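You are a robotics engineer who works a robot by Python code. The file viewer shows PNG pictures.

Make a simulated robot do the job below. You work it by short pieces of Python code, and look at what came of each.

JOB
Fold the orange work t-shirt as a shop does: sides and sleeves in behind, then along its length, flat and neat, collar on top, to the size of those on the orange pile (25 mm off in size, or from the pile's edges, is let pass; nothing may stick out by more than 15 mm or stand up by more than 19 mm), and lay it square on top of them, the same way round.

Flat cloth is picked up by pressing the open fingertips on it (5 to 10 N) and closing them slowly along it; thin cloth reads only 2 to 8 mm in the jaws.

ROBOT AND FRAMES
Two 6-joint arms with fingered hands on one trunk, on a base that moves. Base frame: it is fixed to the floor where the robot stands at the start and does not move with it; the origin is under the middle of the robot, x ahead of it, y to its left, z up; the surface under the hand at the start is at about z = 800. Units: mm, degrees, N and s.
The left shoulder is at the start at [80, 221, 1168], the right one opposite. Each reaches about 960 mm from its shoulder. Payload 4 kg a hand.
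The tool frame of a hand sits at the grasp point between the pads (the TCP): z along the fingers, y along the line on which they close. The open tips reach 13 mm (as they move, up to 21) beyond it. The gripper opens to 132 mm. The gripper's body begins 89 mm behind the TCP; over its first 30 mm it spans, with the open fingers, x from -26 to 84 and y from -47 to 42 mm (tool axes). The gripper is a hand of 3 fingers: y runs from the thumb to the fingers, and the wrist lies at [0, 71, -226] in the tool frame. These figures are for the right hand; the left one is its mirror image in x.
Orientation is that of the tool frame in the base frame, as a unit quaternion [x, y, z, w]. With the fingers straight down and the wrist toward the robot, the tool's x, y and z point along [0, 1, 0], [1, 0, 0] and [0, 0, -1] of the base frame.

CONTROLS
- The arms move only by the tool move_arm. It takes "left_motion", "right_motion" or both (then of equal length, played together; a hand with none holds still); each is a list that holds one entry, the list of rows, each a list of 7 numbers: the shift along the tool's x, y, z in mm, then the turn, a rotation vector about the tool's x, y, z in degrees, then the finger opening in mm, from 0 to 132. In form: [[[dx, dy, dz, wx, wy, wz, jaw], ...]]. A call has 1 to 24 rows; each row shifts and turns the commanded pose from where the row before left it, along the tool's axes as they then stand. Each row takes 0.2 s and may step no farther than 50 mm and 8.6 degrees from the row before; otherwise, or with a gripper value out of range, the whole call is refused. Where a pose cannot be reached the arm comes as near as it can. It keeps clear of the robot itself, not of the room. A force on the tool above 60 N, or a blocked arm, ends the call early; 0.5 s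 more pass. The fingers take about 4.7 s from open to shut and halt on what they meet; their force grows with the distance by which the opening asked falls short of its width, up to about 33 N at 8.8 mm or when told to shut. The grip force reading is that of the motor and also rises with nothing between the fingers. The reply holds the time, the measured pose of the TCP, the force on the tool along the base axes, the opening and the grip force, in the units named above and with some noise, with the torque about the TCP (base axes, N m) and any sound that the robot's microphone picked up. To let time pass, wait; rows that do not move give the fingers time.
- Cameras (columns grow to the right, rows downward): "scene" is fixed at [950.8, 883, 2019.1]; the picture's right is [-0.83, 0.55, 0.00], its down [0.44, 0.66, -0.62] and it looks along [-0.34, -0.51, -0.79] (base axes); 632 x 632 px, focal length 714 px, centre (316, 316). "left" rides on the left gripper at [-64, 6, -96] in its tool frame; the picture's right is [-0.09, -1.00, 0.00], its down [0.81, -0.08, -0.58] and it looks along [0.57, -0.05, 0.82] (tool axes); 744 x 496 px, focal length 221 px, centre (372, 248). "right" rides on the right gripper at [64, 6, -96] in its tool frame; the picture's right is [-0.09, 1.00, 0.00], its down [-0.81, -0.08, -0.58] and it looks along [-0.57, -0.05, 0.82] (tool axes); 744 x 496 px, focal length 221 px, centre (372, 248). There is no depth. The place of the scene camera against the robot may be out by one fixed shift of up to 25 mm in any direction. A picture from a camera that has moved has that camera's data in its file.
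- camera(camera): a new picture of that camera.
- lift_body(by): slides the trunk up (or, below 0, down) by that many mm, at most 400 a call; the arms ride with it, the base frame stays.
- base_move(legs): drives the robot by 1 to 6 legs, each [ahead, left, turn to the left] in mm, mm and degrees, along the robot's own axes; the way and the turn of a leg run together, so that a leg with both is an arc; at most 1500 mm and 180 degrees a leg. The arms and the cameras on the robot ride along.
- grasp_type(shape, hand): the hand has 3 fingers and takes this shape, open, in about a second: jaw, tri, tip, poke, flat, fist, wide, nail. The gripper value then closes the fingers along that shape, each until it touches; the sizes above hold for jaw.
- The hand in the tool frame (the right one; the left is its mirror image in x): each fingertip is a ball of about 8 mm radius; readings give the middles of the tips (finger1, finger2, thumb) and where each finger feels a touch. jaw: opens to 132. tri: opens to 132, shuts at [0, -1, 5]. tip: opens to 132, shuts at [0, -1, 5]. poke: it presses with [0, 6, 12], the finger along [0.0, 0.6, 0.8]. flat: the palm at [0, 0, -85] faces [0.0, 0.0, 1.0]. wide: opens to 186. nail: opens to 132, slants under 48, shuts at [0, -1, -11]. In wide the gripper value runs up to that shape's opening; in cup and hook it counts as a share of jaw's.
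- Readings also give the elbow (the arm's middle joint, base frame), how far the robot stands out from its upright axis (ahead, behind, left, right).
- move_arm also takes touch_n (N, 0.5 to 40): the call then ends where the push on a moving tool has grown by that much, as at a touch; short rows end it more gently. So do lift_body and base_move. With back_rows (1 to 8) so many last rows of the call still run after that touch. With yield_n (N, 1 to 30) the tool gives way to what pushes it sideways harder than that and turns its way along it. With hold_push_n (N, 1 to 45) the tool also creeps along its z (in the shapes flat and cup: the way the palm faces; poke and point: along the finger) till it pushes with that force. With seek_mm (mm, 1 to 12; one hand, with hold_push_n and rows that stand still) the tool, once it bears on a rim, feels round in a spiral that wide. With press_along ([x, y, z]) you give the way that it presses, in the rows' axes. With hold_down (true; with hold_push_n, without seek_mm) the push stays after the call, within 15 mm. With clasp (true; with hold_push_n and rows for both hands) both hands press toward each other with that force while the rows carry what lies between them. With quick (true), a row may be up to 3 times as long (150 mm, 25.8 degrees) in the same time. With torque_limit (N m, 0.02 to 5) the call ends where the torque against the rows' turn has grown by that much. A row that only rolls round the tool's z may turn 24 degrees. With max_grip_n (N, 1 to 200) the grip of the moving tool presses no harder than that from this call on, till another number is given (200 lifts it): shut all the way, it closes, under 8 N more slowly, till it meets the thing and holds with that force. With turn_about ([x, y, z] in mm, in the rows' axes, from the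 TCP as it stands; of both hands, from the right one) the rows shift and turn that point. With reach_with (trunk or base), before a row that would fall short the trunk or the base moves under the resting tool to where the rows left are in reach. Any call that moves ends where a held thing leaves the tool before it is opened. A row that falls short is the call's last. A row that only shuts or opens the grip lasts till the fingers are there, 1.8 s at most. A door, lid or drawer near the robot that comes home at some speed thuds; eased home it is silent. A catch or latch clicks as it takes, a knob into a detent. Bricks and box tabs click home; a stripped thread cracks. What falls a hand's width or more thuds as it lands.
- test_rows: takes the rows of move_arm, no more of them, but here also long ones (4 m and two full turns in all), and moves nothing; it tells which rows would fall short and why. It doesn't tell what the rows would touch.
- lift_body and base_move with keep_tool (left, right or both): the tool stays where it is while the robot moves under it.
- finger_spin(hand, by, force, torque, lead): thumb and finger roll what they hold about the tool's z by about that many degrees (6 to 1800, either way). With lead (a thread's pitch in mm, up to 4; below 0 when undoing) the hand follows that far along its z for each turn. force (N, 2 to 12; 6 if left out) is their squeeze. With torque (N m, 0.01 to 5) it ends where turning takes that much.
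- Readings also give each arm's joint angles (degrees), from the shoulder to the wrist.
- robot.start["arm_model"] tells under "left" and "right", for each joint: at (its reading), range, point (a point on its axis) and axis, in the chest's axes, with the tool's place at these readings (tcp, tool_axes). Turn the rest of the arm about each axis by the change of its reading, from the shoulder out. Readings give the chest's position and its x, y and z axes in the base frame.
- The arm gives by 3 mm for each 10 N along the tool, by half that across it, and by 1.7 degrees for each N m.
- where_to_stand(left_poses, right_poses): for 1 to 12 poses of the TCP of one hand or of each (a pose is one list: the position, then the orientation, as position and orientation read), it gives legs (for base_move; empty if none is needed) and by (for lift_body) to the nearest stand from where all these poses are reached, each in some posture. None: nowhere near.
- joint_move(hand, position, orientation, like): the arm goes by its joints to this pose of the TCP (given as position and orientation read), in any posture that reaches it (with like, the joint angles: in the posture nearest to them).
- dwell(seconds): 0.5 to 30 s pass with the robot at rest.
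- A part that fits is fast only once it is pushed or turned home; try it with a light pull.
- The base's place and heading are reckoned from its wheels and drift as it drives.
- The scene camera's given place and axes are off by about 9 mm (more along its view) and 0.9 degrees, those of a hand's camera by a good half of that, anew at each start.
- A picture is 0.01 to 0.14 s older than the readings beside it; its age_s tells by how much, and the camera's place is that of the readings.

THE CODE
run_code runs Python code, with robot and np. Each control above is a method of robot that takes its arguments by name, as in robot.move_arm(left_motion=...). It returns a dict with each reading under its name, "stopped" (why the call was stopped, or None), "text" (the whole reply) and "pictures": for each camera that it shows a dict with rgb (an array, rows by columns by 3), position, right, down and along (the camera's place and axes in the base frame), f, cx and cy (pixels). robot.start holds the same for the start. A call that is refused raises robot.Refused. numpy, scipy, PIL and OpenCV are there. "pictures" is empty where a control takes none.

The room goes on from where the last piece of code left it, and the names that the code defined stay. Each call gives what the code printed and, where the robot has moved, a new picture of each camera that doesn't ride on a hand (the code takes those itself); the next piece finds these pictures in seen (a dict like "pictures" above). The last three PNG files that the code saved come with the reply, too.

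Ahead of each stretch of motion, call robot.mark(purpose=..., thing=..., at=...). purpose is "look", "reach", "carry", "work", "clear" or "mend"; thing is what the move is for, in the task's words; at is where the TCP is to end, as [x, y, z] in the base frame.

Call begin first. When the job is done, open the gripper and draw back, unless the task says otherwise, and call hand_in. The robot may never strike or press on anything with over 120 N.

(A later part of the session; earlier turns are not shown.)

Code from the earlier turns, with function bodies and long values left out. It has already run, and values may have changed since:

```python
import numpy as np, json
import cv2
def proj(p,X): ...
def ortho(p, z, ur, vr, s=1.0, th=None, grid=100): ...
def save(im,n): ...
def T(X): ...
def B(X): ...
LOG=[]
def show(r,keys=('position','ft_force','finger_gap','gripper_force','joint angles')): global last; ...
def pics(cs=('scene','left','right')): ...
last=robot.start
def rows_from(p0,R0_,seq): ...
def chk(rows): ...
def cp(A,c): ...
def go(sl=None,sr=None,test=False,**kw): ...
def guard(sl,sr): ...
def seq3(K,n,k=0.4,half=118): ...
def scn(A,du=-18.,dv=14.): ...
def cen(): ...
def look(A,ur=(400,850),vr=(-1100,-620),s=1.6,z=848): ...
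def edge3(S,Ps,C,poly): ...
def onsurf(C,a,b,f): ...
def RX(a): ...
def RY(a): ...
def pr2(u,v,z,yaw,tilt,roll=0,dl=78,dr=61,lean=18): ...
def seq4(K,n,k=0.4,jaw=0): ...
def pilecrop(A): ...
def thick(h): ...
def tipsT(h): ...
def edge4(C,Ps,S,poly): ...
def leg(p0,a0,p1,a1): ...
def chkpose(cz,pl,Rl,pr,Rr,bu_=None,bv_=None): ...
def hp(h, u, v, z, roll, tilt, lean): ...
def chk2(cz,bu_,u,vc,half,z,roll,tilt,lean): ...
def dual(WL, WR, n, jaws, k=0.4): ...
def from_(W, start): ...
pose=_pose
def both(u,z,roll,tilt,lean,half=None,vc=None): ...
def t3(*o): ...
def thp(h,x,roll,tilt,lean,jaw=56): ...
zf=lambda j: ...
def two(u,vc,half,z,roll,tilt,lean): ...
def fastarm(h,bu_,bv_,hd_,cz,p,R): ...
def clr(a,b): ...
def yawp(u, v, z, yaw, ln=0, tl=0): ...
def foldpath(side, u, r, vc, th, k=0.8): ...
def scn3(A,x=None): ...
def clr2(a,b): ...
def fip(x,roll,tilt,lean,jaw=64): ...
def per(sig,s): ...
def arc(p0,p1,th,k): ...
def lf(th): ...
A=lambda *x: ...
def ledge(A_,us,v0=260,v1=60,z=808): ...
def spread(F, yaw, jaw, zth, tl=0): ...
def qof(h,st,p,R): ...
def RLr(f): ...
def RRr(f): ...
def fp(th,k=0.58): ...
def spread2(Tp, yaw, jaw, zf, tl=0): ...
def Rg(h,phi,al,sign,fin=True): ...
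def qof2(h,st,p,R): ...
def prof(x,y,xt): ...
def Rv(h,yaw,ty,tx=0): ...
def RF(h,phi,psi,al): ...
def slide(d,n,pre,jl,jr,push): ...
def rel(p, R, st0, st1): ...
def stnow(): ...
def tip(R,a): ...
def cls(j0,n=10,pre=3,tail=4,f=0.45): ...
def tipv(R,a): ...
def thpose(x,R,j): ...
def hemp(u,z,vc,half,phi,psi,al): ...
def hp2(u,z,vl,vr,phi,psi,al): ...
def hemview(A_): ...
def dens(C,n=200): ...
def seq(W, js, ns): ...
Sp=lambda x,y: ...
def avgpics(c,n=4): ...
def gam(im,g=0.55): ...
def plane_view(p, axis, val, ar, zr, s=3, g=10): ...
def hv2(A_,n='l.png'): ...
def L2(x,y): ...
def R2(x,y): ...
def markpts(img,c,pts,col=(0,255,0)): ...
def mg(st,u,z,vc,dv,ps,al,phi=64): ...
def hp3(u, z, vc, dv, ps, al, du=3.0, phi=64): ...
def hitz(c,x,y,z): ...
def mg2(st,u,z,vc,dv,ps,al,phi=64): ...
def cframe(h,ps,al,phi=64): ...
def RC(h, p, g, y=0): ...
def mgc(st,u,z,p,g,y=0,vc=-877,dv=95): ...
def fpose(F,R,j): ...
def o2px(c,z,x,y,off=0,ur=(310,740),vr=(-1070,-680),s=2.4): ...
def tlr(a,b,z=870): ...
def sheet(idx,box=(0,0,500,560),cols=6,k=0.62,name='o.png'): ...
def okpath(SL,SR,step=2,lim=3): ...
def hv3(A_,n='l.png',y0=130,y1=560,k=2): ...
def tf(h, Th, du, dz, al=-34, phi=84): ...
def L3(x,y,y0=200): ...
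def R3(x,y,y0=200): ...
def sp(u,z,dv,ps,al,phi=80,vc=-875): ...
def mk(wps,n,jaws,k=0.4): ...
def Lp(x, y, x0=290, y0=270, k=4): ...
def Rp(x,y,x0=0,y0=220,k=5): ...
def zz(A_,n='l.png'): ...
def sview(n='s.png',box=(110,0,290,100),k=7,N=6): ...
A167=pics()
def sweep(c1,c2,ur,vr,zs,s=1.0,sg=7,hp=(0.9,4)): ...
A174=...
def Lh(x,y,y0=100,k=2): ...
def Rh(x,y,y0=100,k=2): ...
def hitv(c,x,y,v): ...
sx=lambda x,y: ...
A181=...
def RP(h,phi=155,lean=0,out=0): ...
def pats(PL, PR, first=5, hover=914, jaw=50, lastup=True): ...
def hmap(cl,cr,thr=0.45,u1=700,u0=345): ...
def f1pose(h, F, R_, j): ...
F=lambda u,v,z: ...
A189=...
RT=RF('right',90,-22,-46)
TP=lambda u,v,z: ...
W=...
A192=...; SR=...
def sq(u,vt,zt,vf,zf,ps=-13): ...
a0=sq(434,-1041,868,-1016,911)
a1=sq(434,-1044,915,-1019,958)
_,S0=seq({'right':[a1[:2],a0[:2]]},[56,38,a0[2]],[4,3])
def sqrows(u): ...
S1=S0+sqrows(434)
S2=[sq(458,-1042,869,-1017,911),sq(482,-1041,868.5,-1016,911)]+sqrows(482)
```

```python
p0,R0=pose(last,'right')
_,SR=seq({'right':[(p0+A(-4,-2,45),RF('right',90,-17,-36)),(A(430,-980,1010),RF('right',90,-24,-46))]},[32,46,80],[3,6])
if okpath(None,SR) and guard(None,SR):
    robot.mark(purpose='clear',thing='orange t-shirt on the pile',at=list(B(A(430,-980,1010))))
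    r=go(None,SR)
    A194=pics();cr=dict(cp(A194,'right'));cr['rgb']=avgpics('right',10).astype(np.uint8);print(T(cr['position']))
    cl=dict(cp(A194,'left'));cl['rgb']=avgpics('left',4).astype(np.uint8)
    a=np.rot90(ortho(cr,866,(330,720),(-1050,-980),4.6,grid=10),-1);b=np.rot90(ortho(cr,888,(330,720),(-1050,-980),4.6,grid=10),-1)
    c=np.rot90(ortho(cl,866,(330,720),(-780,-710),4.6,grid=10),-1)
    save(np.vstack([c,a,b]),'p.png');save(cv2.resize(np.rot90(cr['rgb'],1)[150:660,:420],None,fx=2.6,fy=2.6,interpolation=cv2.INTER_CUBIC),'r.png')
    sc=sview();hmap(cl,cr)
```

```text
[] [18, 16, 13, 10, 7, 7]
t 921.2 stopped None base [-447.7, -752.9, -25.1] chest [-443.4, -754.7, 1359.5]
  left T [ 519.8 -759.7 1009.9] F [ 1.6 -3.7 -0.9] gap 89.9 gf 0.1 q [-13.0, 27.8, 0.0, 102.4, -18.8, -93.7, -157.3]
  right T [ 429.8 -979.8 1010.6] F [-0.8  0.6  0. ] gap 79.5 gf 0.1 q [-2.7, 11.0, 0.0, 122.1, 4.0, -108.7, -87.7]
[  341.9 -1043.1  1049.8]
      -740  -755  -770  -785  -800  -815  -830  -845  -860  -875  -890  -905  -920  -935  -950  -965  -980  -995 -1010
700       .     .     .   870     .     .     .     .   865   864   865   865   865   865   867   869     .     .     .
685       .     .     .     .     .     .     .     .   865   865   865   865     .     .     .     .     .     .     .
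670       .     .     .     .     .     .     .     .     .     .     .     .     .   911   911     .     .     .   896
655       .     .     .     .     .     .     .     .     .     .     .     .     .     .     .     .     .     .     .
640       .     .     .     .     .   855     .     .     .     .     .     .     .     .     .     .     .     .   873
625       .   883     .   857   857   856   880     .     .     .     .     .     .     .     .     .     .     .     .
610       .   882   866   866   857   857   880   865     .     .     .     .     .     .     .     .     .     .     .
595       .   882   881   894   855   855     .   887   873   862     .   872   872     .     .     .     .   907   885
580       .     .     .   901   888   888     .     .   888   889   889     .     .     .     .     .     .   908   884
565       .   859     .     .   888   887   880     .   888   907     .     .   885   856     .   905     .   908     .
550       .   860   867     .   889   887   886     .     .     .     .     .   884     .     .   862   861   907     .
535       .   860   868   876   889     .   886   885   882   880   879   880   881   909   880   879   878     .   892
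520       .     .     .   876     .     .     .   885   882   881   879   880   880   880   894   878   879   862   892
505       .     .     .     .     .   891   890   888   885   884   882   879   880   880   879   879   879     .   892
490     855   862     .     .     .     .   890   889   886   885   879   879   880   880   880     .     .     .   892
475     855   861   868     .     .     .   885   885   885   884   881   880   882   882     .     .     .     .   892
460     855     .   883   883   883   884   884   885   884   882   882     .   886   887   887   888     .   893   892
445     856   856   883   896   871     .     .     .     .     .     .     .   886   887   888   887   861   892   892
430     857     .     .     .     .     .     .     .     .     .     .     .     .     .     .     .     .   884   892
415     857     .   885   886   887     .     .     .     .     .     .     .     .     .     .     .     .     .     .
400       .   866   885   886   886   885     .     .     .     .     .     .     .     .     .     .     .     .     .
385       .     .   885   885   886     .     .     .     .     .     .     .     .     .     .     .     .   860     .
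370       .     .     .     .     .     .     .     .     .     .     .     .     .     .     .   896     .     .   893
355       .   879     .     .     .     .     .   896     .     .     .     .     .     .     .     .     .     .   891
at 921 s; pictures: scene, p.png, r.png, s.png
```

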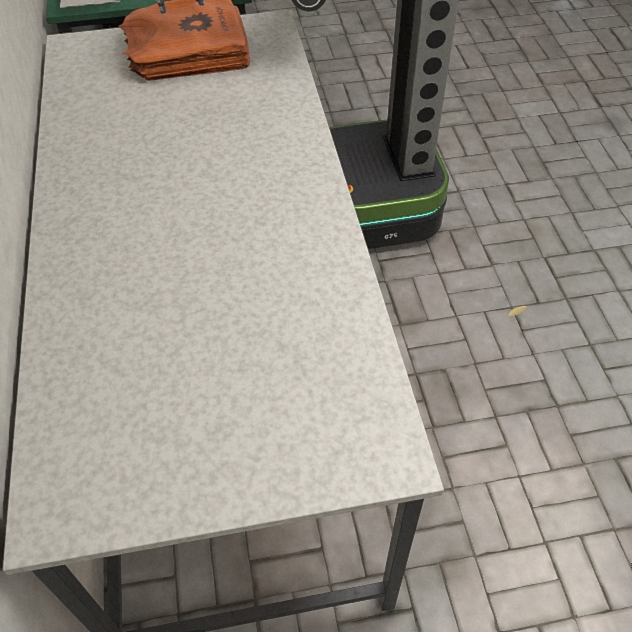

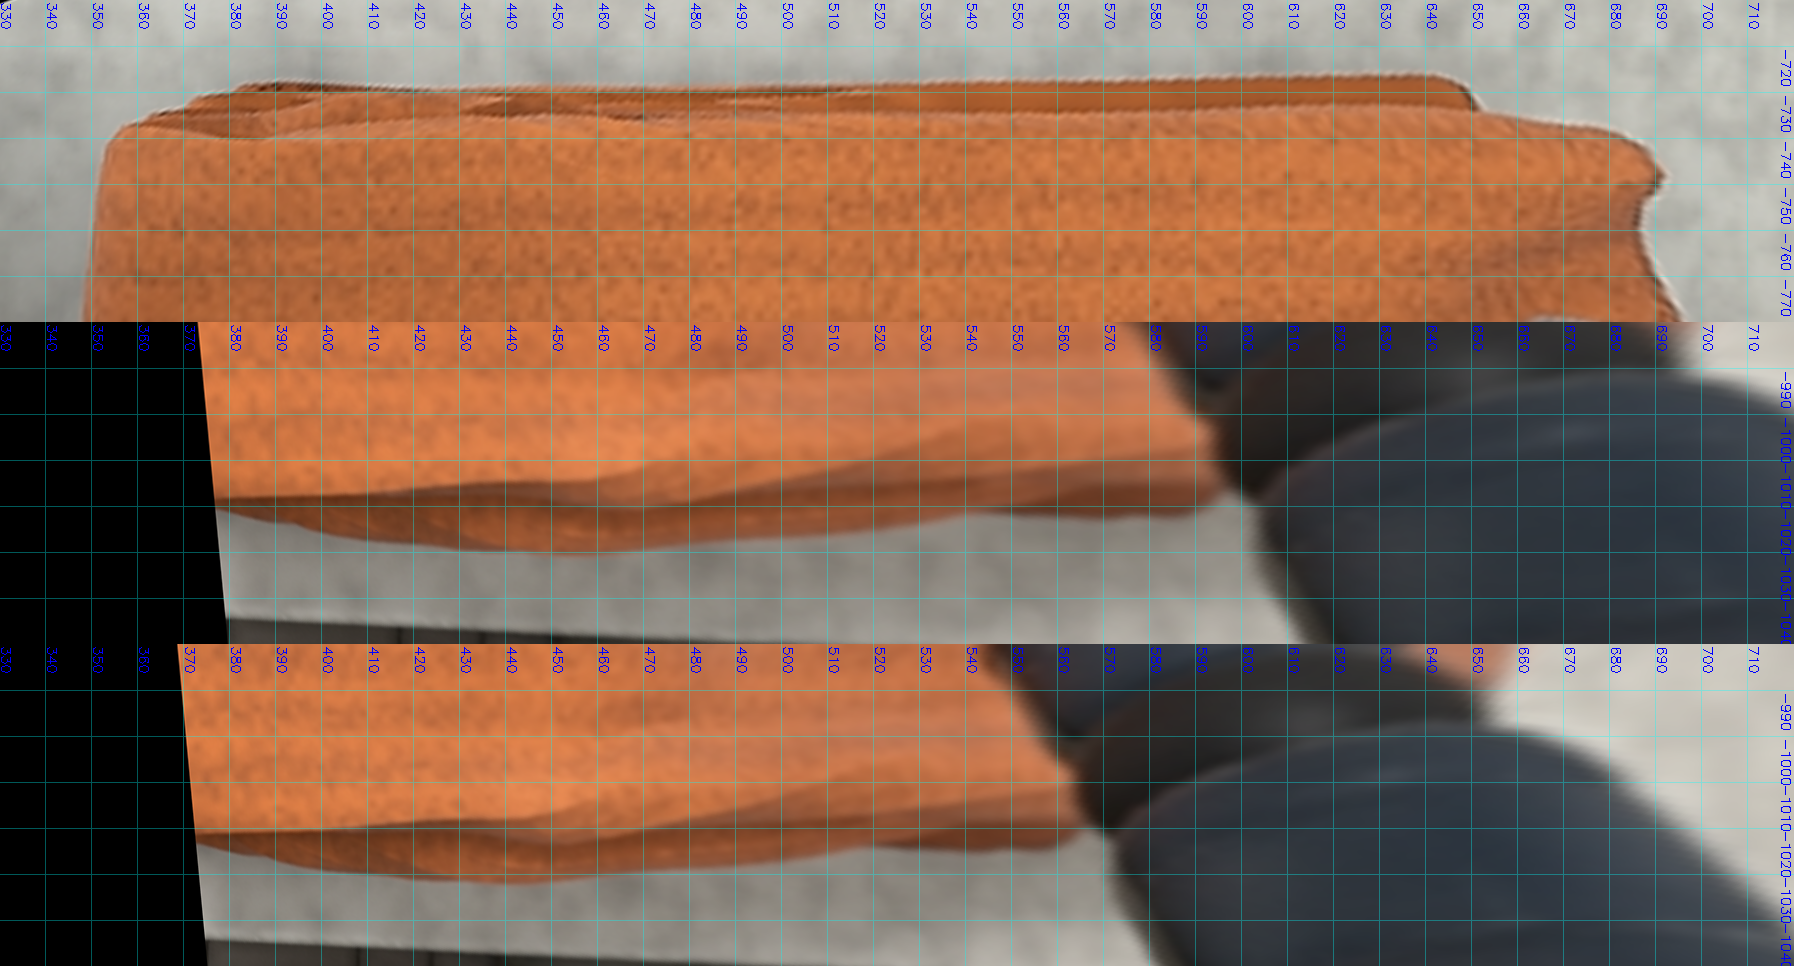

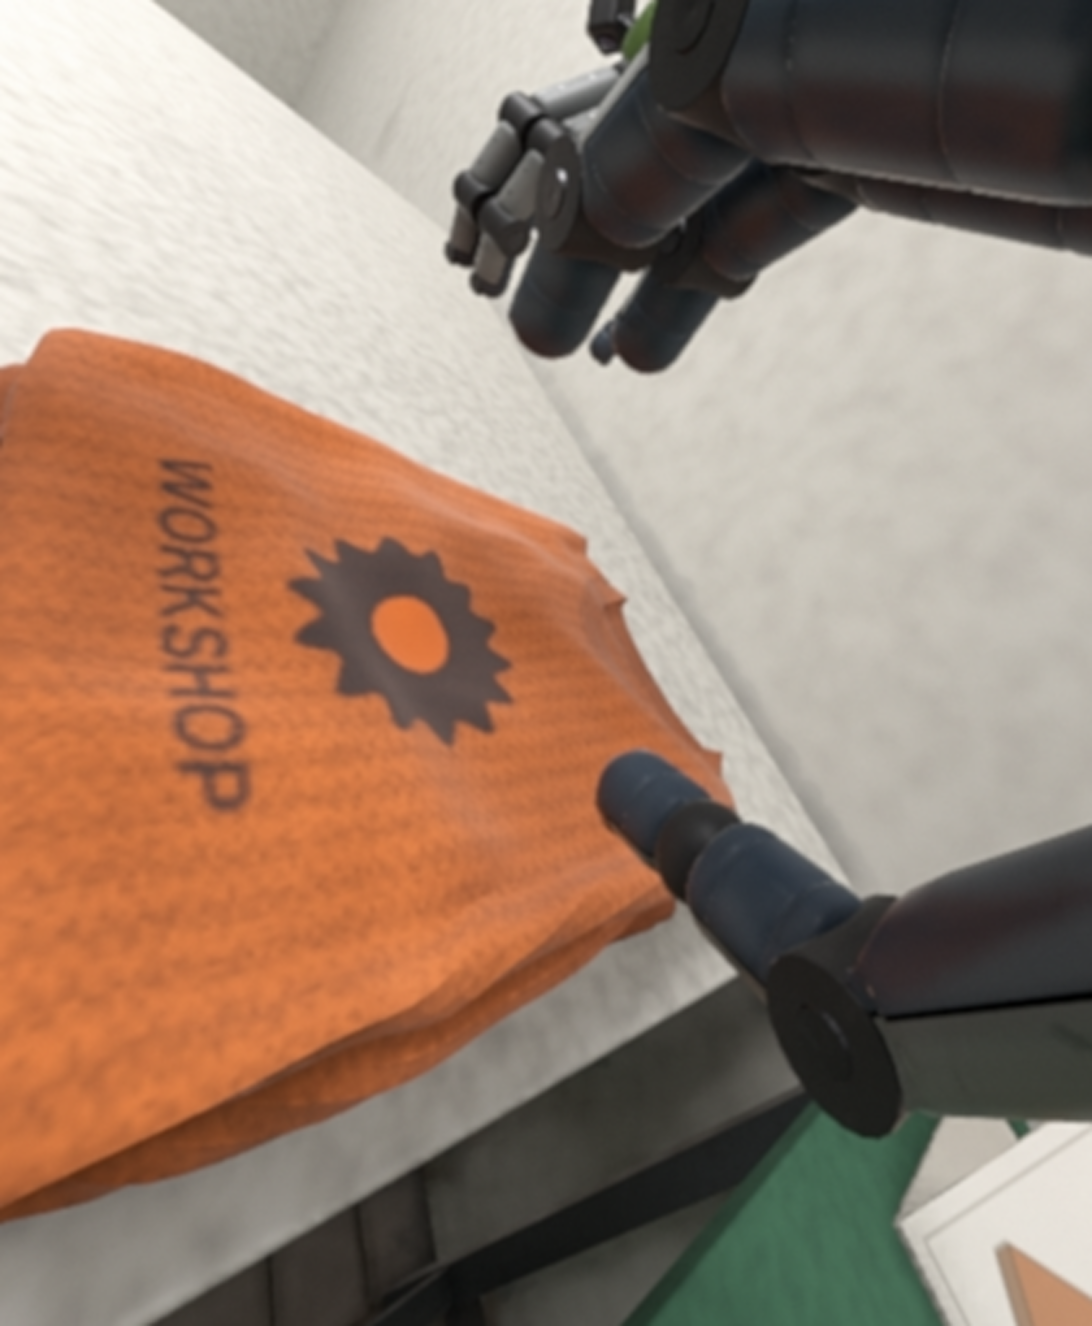

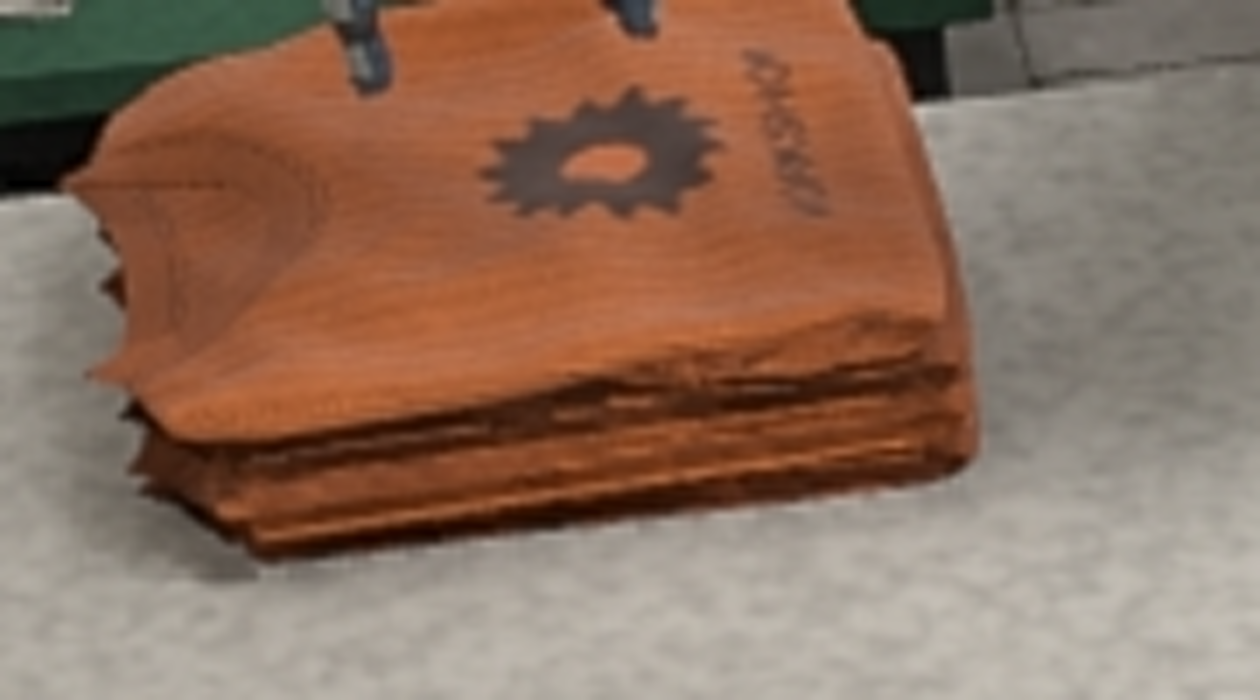

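```python
c_=[]
for i,(o,l) in enumerate(LOG):
    for h in('left','right'):
        if h in o:
            p=o[h];X=T(p['position'])
            pts=np.array([B([u,v,852]) for u in(360,660) for v in(-735,-1010)])
            q=proj(p,pts);front=((pts-p['position'])@p['along'])>0
            vis=(front&(q[:,0]>5)&(q[:,0]<739)&(q[:,1]>5)&(q[:,1]<491)).sum()
            if vis>=3 and np.linalg.norm(X-A(520,-874,860))<600: c_.append((i,h,l.get('time') if l else None,X.round().tolist(),int(vis)))
for x in c_: print(x)
```

```text
(43, 'right', 197.3, [336.0, -889.0, 976.0], 3)
(44, 'right', 200.2, [336.0, -889.0, 976.0], 3)
(45, 'right', 204.2, [322.0, -889.0, 981.0], 3)
(46, 'right', 206.1, [322.0, -889.0, 981.0], 3)
(47, 'right', 208.5, [329.0, -890.0, 1006.0], 3)
(48, 'right', 211.8, [329.0, -890.0, 1006.0], 3)
(49, 'right', 218.5, [316.0, -891.0, 977.0], 3)
(50, 'right', 222.0, [323.0, -889.0, 966.0], 3)
(63, 'right', 326.1, [286.0, -455.0, 1061.0], 4)
(64, 'right', 329.5, [286.0, -455.0, 1061.0], 4)
(65, 'right', 331.7, [286.0, -455.0, 1061.0], 4)
(66, 'right', 335.1, [286.0, -455.0, 1061.0], 4)
(67, 'right', 340.4, [352.0, -366.0, 1047.0], 4)
(146, 'left', 665.9, [274.0, -750.0, 1223.0], 3)
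(146, 'right', 665.9, [270.0, -1020.0, 1224.0], 3)
(147, 'left', 669.0, [242.0, -747.0, 1191.0], 4)
(147, 'right', 669.0, [241.0, -1010.0, 1192.0], 4)
(148, 'left', 677.8, [508.0, -758.0, 1054.0], 3)
(148, 'right', 677.8, [506.0, -996.0, 1056.0], 3)
(150, 'left', 694.4, [699.0, -714.0, 946.0], 4)
(150, 'right', 694.4, [698.0, -1039.0, 946.0], 4)
(151, 'left', 699.6, [725.0, -668.0, 960.0], 4)
(151, 'right', 699.6, [724.0, -1084.0, 962.0], 4)
(152, 'left', 702.6, [726.0, -669.0, 1140.0], 4)
(152, 'right', 702.6, [725.0, -1084.0, 1141.0], 4)
(153, 'left', 706.9, [682.0, -699.0, 1106.0], 4)
(153, 'right', 706.9, [681.0, -1055.0, 1108.0], 4)
(154, 'right', 712.7, [681.0, -1055.0, 1108.0], 4)
(155, 'left', 715.2, [622.0, -733.0, 1089.0], 4)
(155, 'right', 715.2, [681.0, -1055.0, 1108.0], 4)
(157, 'left', 728.6, [329.0, -683.0, 899.0], 4)
(157, 'right', 728.6, [321.0, -1064.0, 899.0], 4)
(158, 'left', 731.2, [328.0, -713.0, 903.0], 4)
(158, 'right', 731.2, [321.0, -1031.0, 904.0], 4)
(159, 'left', 738.1, [355.0, -710.0, 981.0], 4)
(159, 'right', 738.1, [344.0, -1035.0, 980.0], 4)
(160, 'left', 743.6, [295.0, -687.0, 946.0], 4)
(160, 'right', 743.6, [291.0, -1058.0, 947.0], 4)
(176, 'left', 812.8, [288.0, -825.0, 923.0], 3)
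(177, 'left', 817.2, [289.0, -824.0, 917.0], 3)
(178, 'left', 820.0, [289.0, -823.0, 917.0], 3)
(179, 'left', 822.4, [289.0, -824.0, 917.0], 3)
(190, 'left', 861.7, [512.0, -707.0, 1102.0], 4)
(190, 'right', 861.7, [513.0, -1042.0, 1102.0], 4)
(191, 'left', 867.8, [489.0, -716.0, 1004.0], 3)
(191, 'right', 867.8, [477.0, -1032.0, 1006.0], 3)
(192, 'left', 871.9, [379.0, -721.0, 1008.0], 4)
(192, 'right', 871.9, [378.0, -1029.0, 1009.0], 4)
(193, 'left', 875.4, [439.0, -656.0, 1024.0], 4)
(193, 'right', 875.4, [401.0, -1138.0, 954.0], 4)
(194, 'left', 880.4, [439.0, -656.0, 1024.0], 4)
(194, 'right', 880.4, [482.0, -1136.0, 953.0], 4)
(195, 'left', 883.2, [469.0, -709.0, 1096.0], 4)
(195, 'right', 883.2, [466.0, -1037.0, 1097.0], 4)
(196, 'left', 889.5, [469.0, -709.0, 1096.0], 4)
(196, 'right', 889.5, [428.0, -1056.0, 1022.0], 4)
(197, 'left', 897.8, [498.0, -699.0, 1106.0], 4)
(197, 'right', 897.8, [498.0, -1045.0, 1107.0], 4)
(198, 'left', 901.5, [498.0, -700.0, 1106.0], 4)
(198, 'right', 901.5, [365.0, -1085.0, 939.0], 3)
(199, 'right', 903.0, [367.0, -1049.0, 943.0], 3)
(200, 'left', 910.1, [498.0, -699.0, 1106.0], 4)
(201, 'left', 918.9, [498.0, -700.0, 1106.0], 4)
(201, 'right', 918.9, [403.0, -1112.0, 931.0], 3)
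(202, 'left', 921.2, [498.0, -699.0, 1106.0], 4)
(202, 'right', 921.2, [342.0, -1042.0, 1052.0], 3)
at 921 s; pictures: none, as the robot has not moved
```

```python
def strip(c,v,ur,zr=(800,885),s=7):
    d=dict(c);d['rgb']=gam(c['rgb'],0.6);return plane_view(d,'v',v,ur,zr,s,g=5)
R_=[cp(LOG[i][0],'right') for i in(193,194,201,198,157)]+[cp(A174,'right'),cp(A181,'right')]
print([T(c['position']).round() for c in R_])
save(np.vstack([np.hstack([strip(c,-1010,(430,490)) for c in R_[:4]]),np.hstack([strip(c,-1010,(540,600)) for c in (R_[1],R_[4],R_[5],R_[6])])]),'p.png')
L_=[cp(LOG[i][0],'left') for i in(193,157,160,150)]+[cp(A174,'left'),cp(A181,'left'),cp(A167,'left')]
print([T(c['position']).round() for c in L_])
save(np.vstack([np.hstack([strip(c,-735,(430,490)) for c in L_[:4]]),np.hstack([strip(c,-735,(540,600)) for c in (L_[0],L_[3],L_[5],L_[6])])]),'p2.png')
```

```text
[array([  404., -1140.,   953.]), array([  484., -1137.,   952.]), array([  403., -1112.,   928.]), array([  365., -1086.,   937.]), array([  322., -1065.,   897.]), array([  447., -1093.,  1016.]), array([  543., -1116.,  1009.])]
[array([ 441., -663., 1028.]), array([ 333., -681.,  906.]), array([ 301., -684.,  950.]), array([ 692., -711.,  947.]), array([ 449., -669., 1034.]), array([ 557., -631., 1014.]), array([ 512., -607., 1028.])]
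at 921 s; pictures: p.png, p2.png
```

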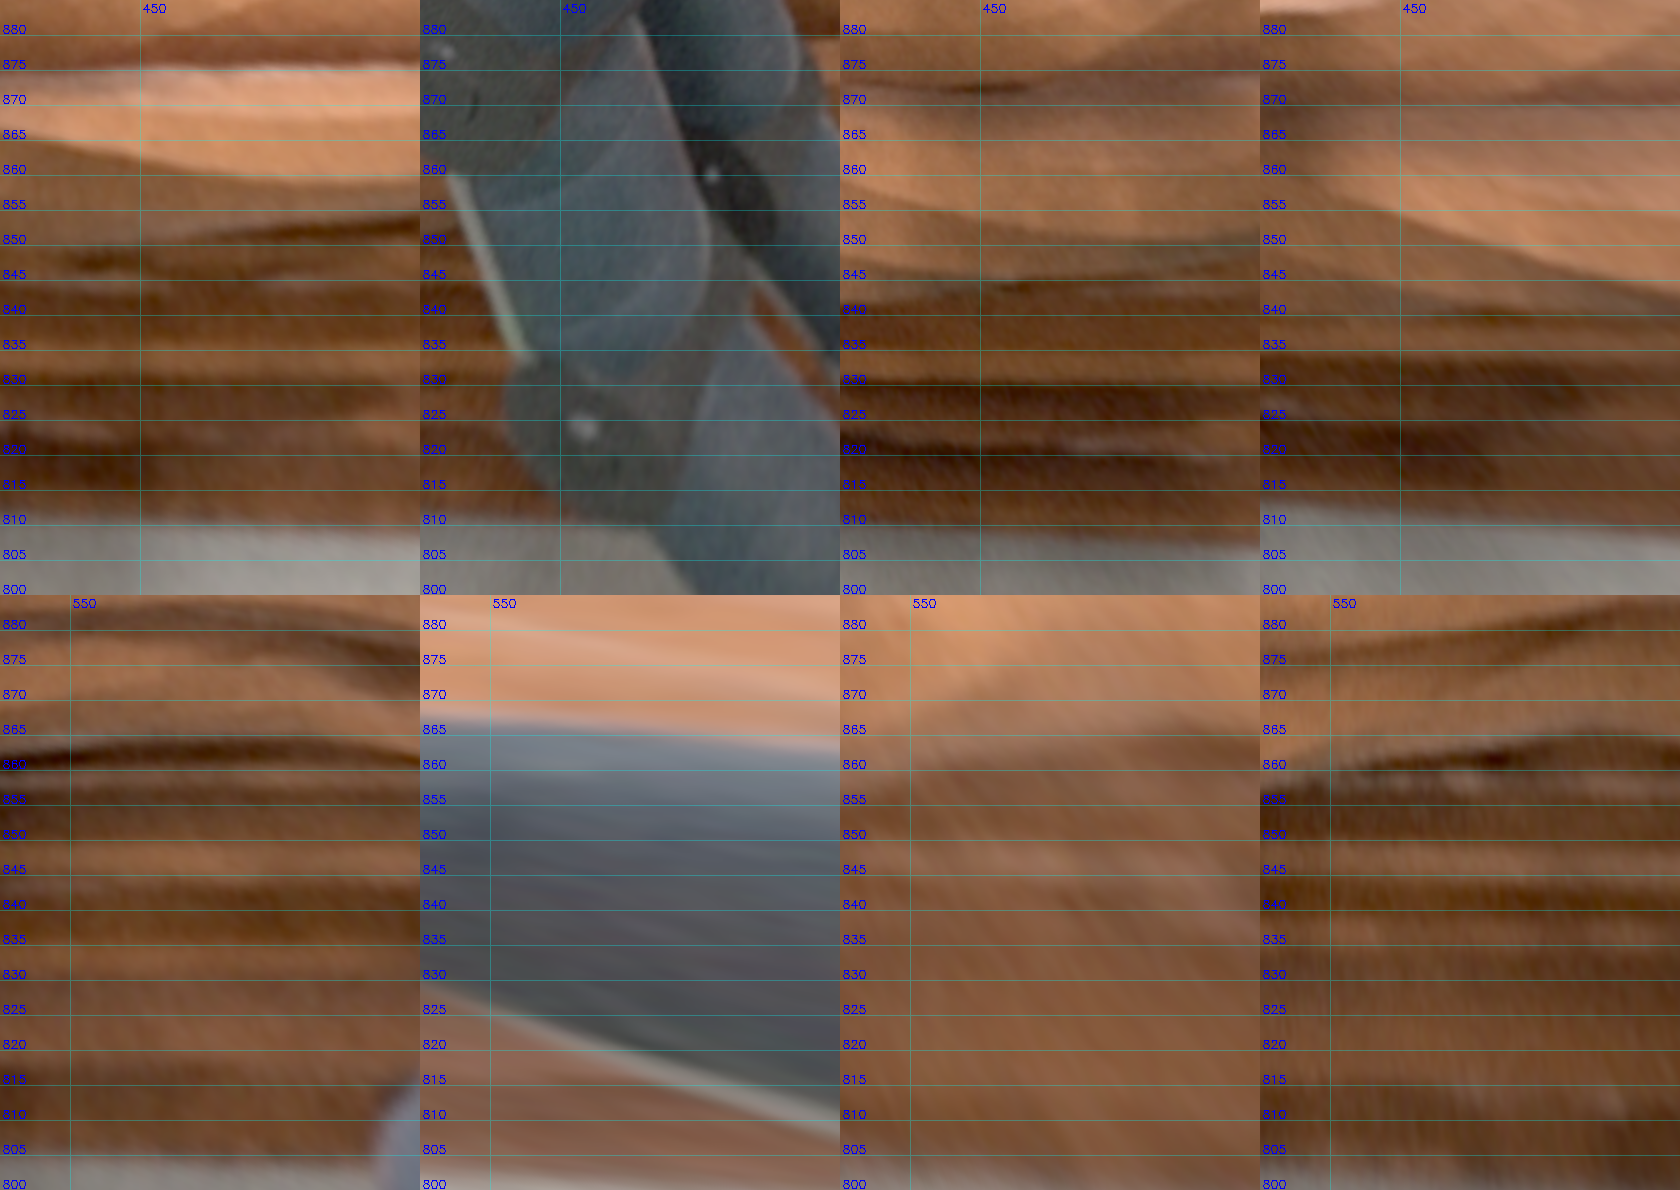

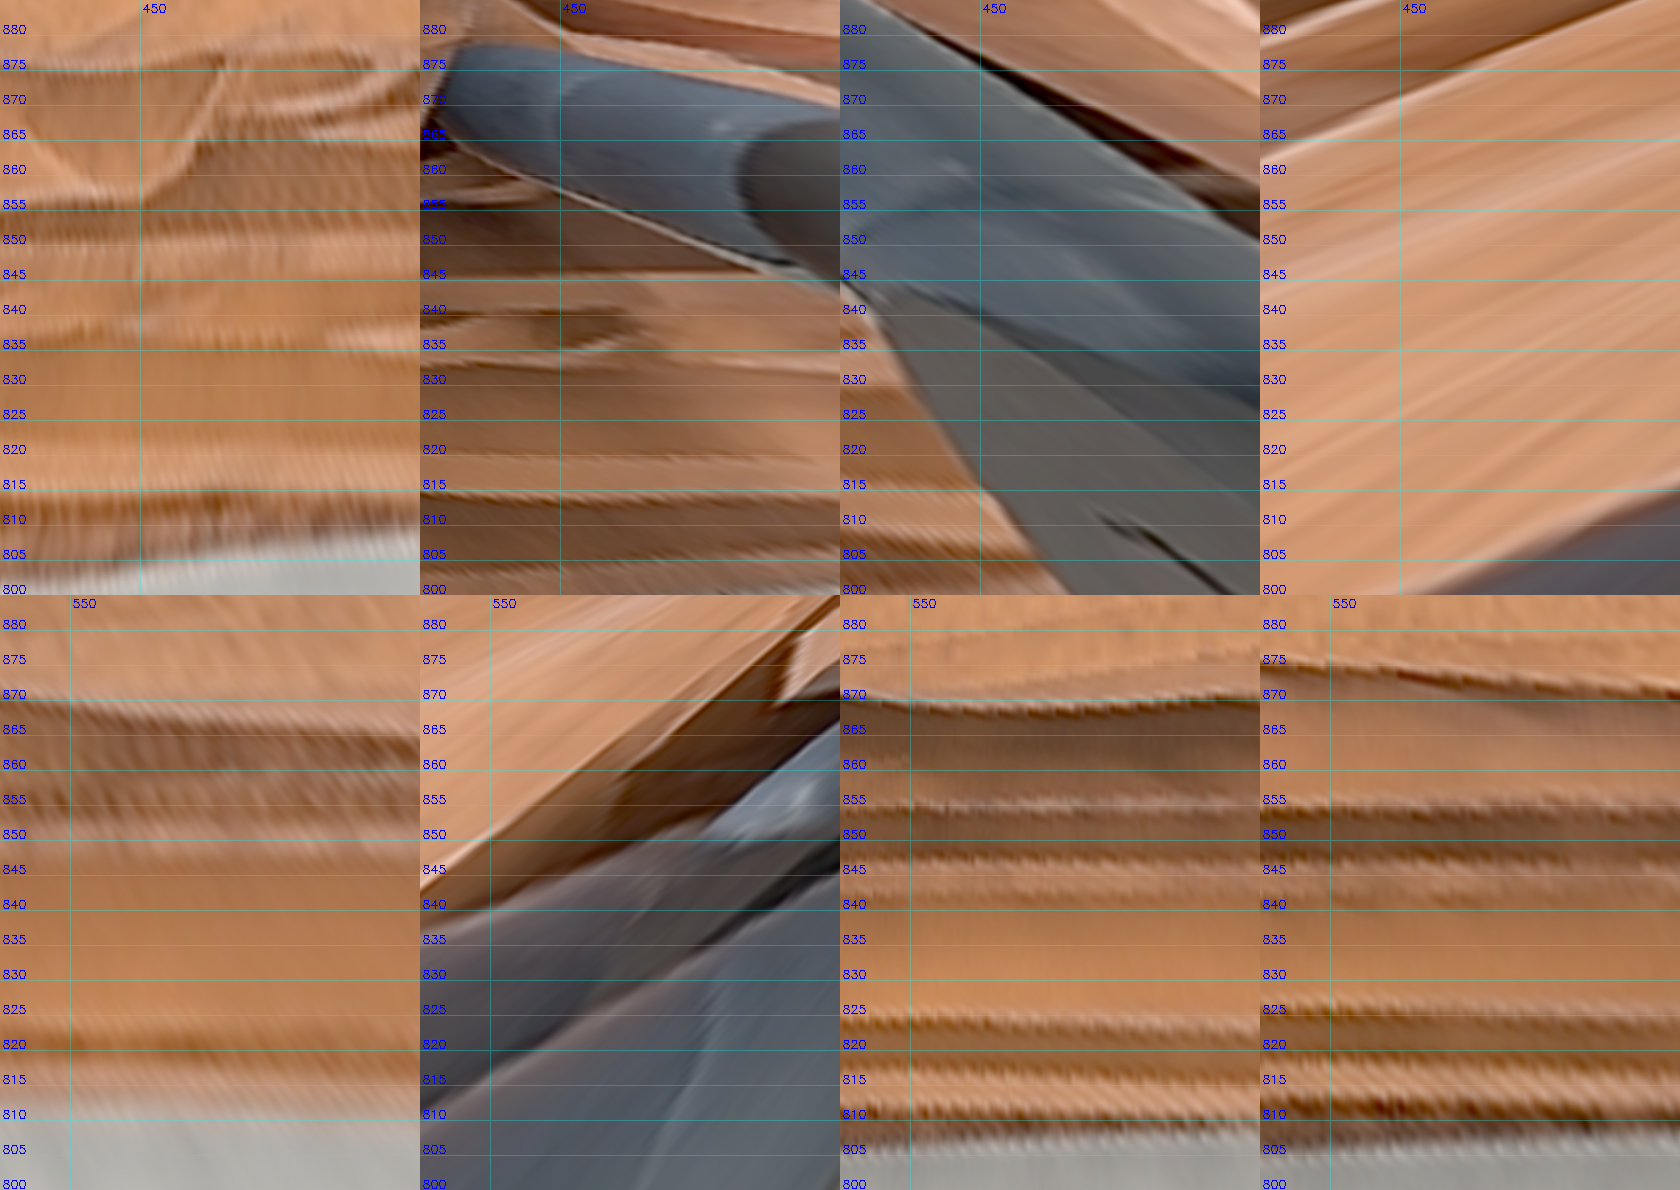

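```python
st=stnow()
TP=lambda u,v,z:thpose((u,v,z),RT,56)
W=[TP(424,-1044,915),TP(420,-1041,867)];ns=[4,3]
for i,u in enumerate((420,452,484)):
    if i: W.append(TP(u,-1040,867));ns.append(1)
    W+=[TP(u,-1017,869.5),TP(u,-1017,869.5),TP(u,-1039,868)];ns+=[2,1,2]
_,SR=seq({'right':W},[80,60]+[56]*(len(ns)-1),ns)
print(len(SR),chk(rows_from(*pose(last,'right'),SR)))
if okpath(None,SR) and guard(None,SR):
    robot.mark(purpose='work',thing='orange t-shirt: tuck the right side in',at=list(B(W[-2][0])))
    r=go(None,SR)
    _,SR=seq({'right':[TP(476,-1042,915),(A(430,-980,1010),RF('right',90,-24,-46))]},[56,60,90],[2,6])
    robot.mark(purpose='clear',thing='orange t-shirt on the pile',at=list(B(A(430,-980,1010))))
    if okpath(None,SR) and guard(None,SR): r=go(None,SR)
    A195=pics();cr=dict(cp(A195,'right'));cr['rgb']=avgpics('right',10).astype(np.uint8);print(T(cr['position']))
    cl=dict(cp(A195,'left'));cl['rgb']=avgpics('left',4).astype(np.uint8)
    a=np.rot90(ortho(cp(A194,'right'),866,(330,720),(-1050,-980),4.6,grid=10),-1);b=np.rot90(ortho(cr,866,(330,720),(-1050,-980),4.6,grid=10),-1)
    c=np.rot90(ortho(cl,868,(330,720),(-1070,-1000),4.6,grid=10),-1);d=np.rot90(ortho(cp(A194,'left'),868,(330,720),(-1070,-1000),4.6,grid=10),-1)
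    save(np.vstack([a,b,d,c]),'p.png')
    sc=sview();hmap(cl,cr,u1=550,u0=380)
```

```text
24 (24, np.float64(32.0), np.float64(0.5))
[] [9, 13, 18, 23, 23, 23, 24, 24, 24, 25, 25, 25, 25]
t 926.5 stopped None base [-447.7, -752.9, -25.1] chest [-443.4, -755.5, 1359.5]
  left T [ 519.9 -760.2 1009.9] F [ 1.5 -4.  -1.1] gap 89.9 gf 0.1 q [-13.0, 27.7, 0.0, 102.4, -18.8, -93.7, -157.3]
  right T [  473.7 -1016.    894. ] F [-0.8  2.2 -0.1] gap 55.7 gf 0.0 q [1.9, 10.6, 0.0, 101.6, 5.3, -90.4, -93.8]
[] [21, 15, 10, 7, 7]
t 928.6 stopped None base [-447.7, -752.9, -25.1] chest [-443.3, -755.0, 1359.5]
  left T [ 519.9 -759.8 1009.8] F [ 1.4 -4.  -1.1] gap 89.9 gf 0.0 q [-13.0, 27.8, 0.0, 102.4, -18.8, -93.7, -157.3]
  right T [ 429.9 -979.9 1009.9] F [-0.8  0.4 -0.1] gap 89.3 gf 0.0 q [-2.8, 11.0, 0.0, 122.0, 3.9, -108.8, -88.0]
[  342.3 -1043.3  1049.5]
      -740  -755  -770  -785  -800  -815  -830  -845  -860  -875  -890  -905  -920  -935  -950  -965  -980  -995 -1010
550       .   860   868     .   889   887   887     .     .     .     .     .   855   865   895     .     .     .     .
535       .     .   868   876   890     .   886   885   882   880   879   880   881   909   894   879   870     .   892
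520       .     .     .   876     .     .     .   885   882   881   879   880   880   880   879   879   879     .   893
505       .     .     .     .     .   891   890   887   885   883   882   879   880   880   879   879   879     .     .
490     855   862     .     .     .     .   890   890   886   885   879   879   880   880   879     .     .     .   895
475     855   862   861     .     .     .   885   885   885   884   881   880   881   881     .     .     .     .   895
460     855     .   883   883   883   884   884   885   884   882   882     .   886   887   888   889   889   896   896
445     856   856   883   889   871     .     .   885     .     .     .     .   886   887   887   880     .     .   896
430     857     .     .     .     .     .     .     .     .     .     .     .     .     .     .     .   886     .   896
415     858     .   886   886   887     .     .     .     .     .     .     .     .     .     .     .     .     .   895
400       .   866   886   886   887     .     .     .     .     .     .     .     .     .     .     .     .     .     .
385       .     .   885   886   886     .     .     .     .     .     .     .     .     .     .     .     .   860     .
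at 929 s; pictures: scene, p.png, s.png
```

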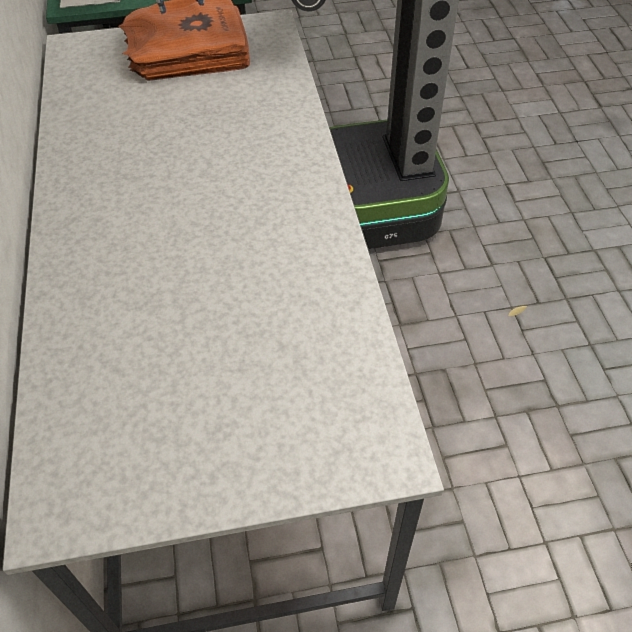

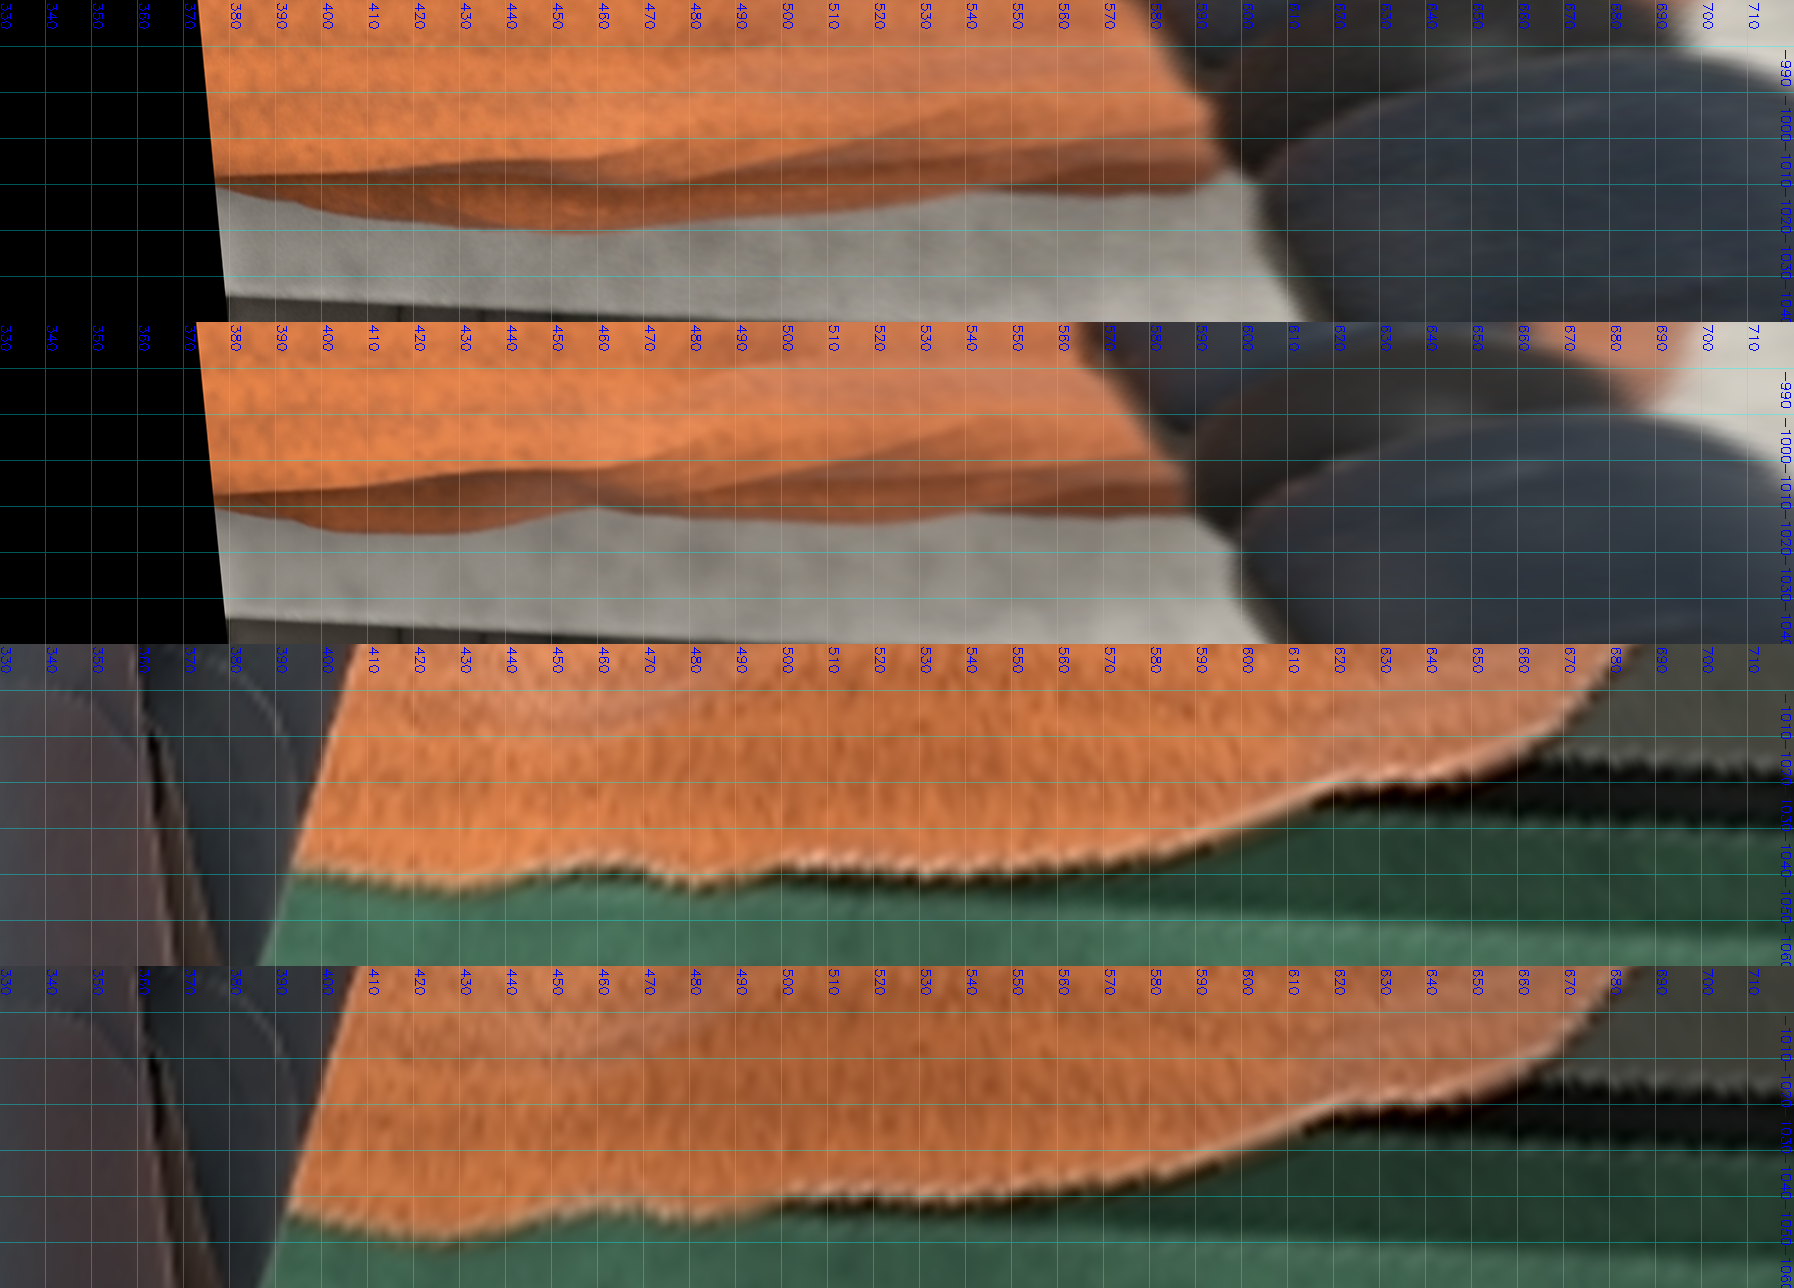

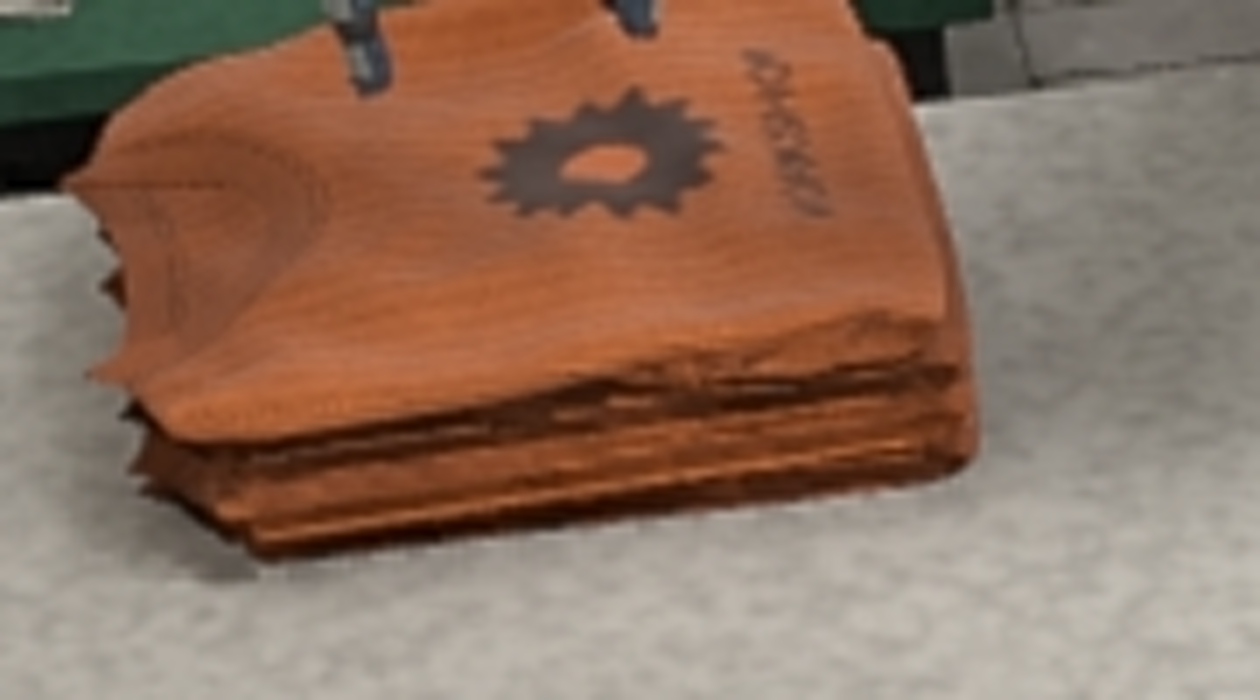

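```python
robot.mark(purpose='clear',thing='orange t-shirt on the pile',at=list(B(A(430,-980,1130))))
r=robot.lift_body(by=120);show(r)
A196=pics();sc=sview(box=(100,0,300,110),k=6)
cl=dict(cp(A196,'left'));cl['rgb']=avgpics('left',4).astype(np.uint8);cr=dict(cp(A196,'right'));cr['rgb']=avgpics('right',8).astype(np.uint8)
print(T(cl['position']),T(cr['position']))
save(np.hstack([ortho(c,868,(320,740),(-1070,-690),2.45,grid=20) for c in(cl,cr)]),'o.png')
save(np.vstack([cv2.resize(c['rgb'],None,fx=1.6,fy=1.6,interpolation=cv2.INTER_CUBIC) for c in(cl,cr)]),'l.png')
```

```text
t 930.5 stopped None base [-447.7, -752.9, -25.1] chest [-443.5, -755.1, 1479.9]
  left T [ 519.5 -760.2 1129.3] F [ 1.2 -3.3 -1.2] gap 89.9 gf 0.1 q [-13.1, 27.6, 0.0, 102.4, -18.8, -93.6, -157.3]
  right T [ 429.6 -980.1 1129.5] F [-0.9  0.5 -0.5] gap 89.3 gf 0.0 q [-2.7, 10.9, 0.0, 121.9, 4.0, -108.6, -88.1]
[ 498.6 -707.5 1228.1] [  342.1 -1043.8  1169. ]
at 931 s; pictures: scene, s.png, o.png, l.png
```

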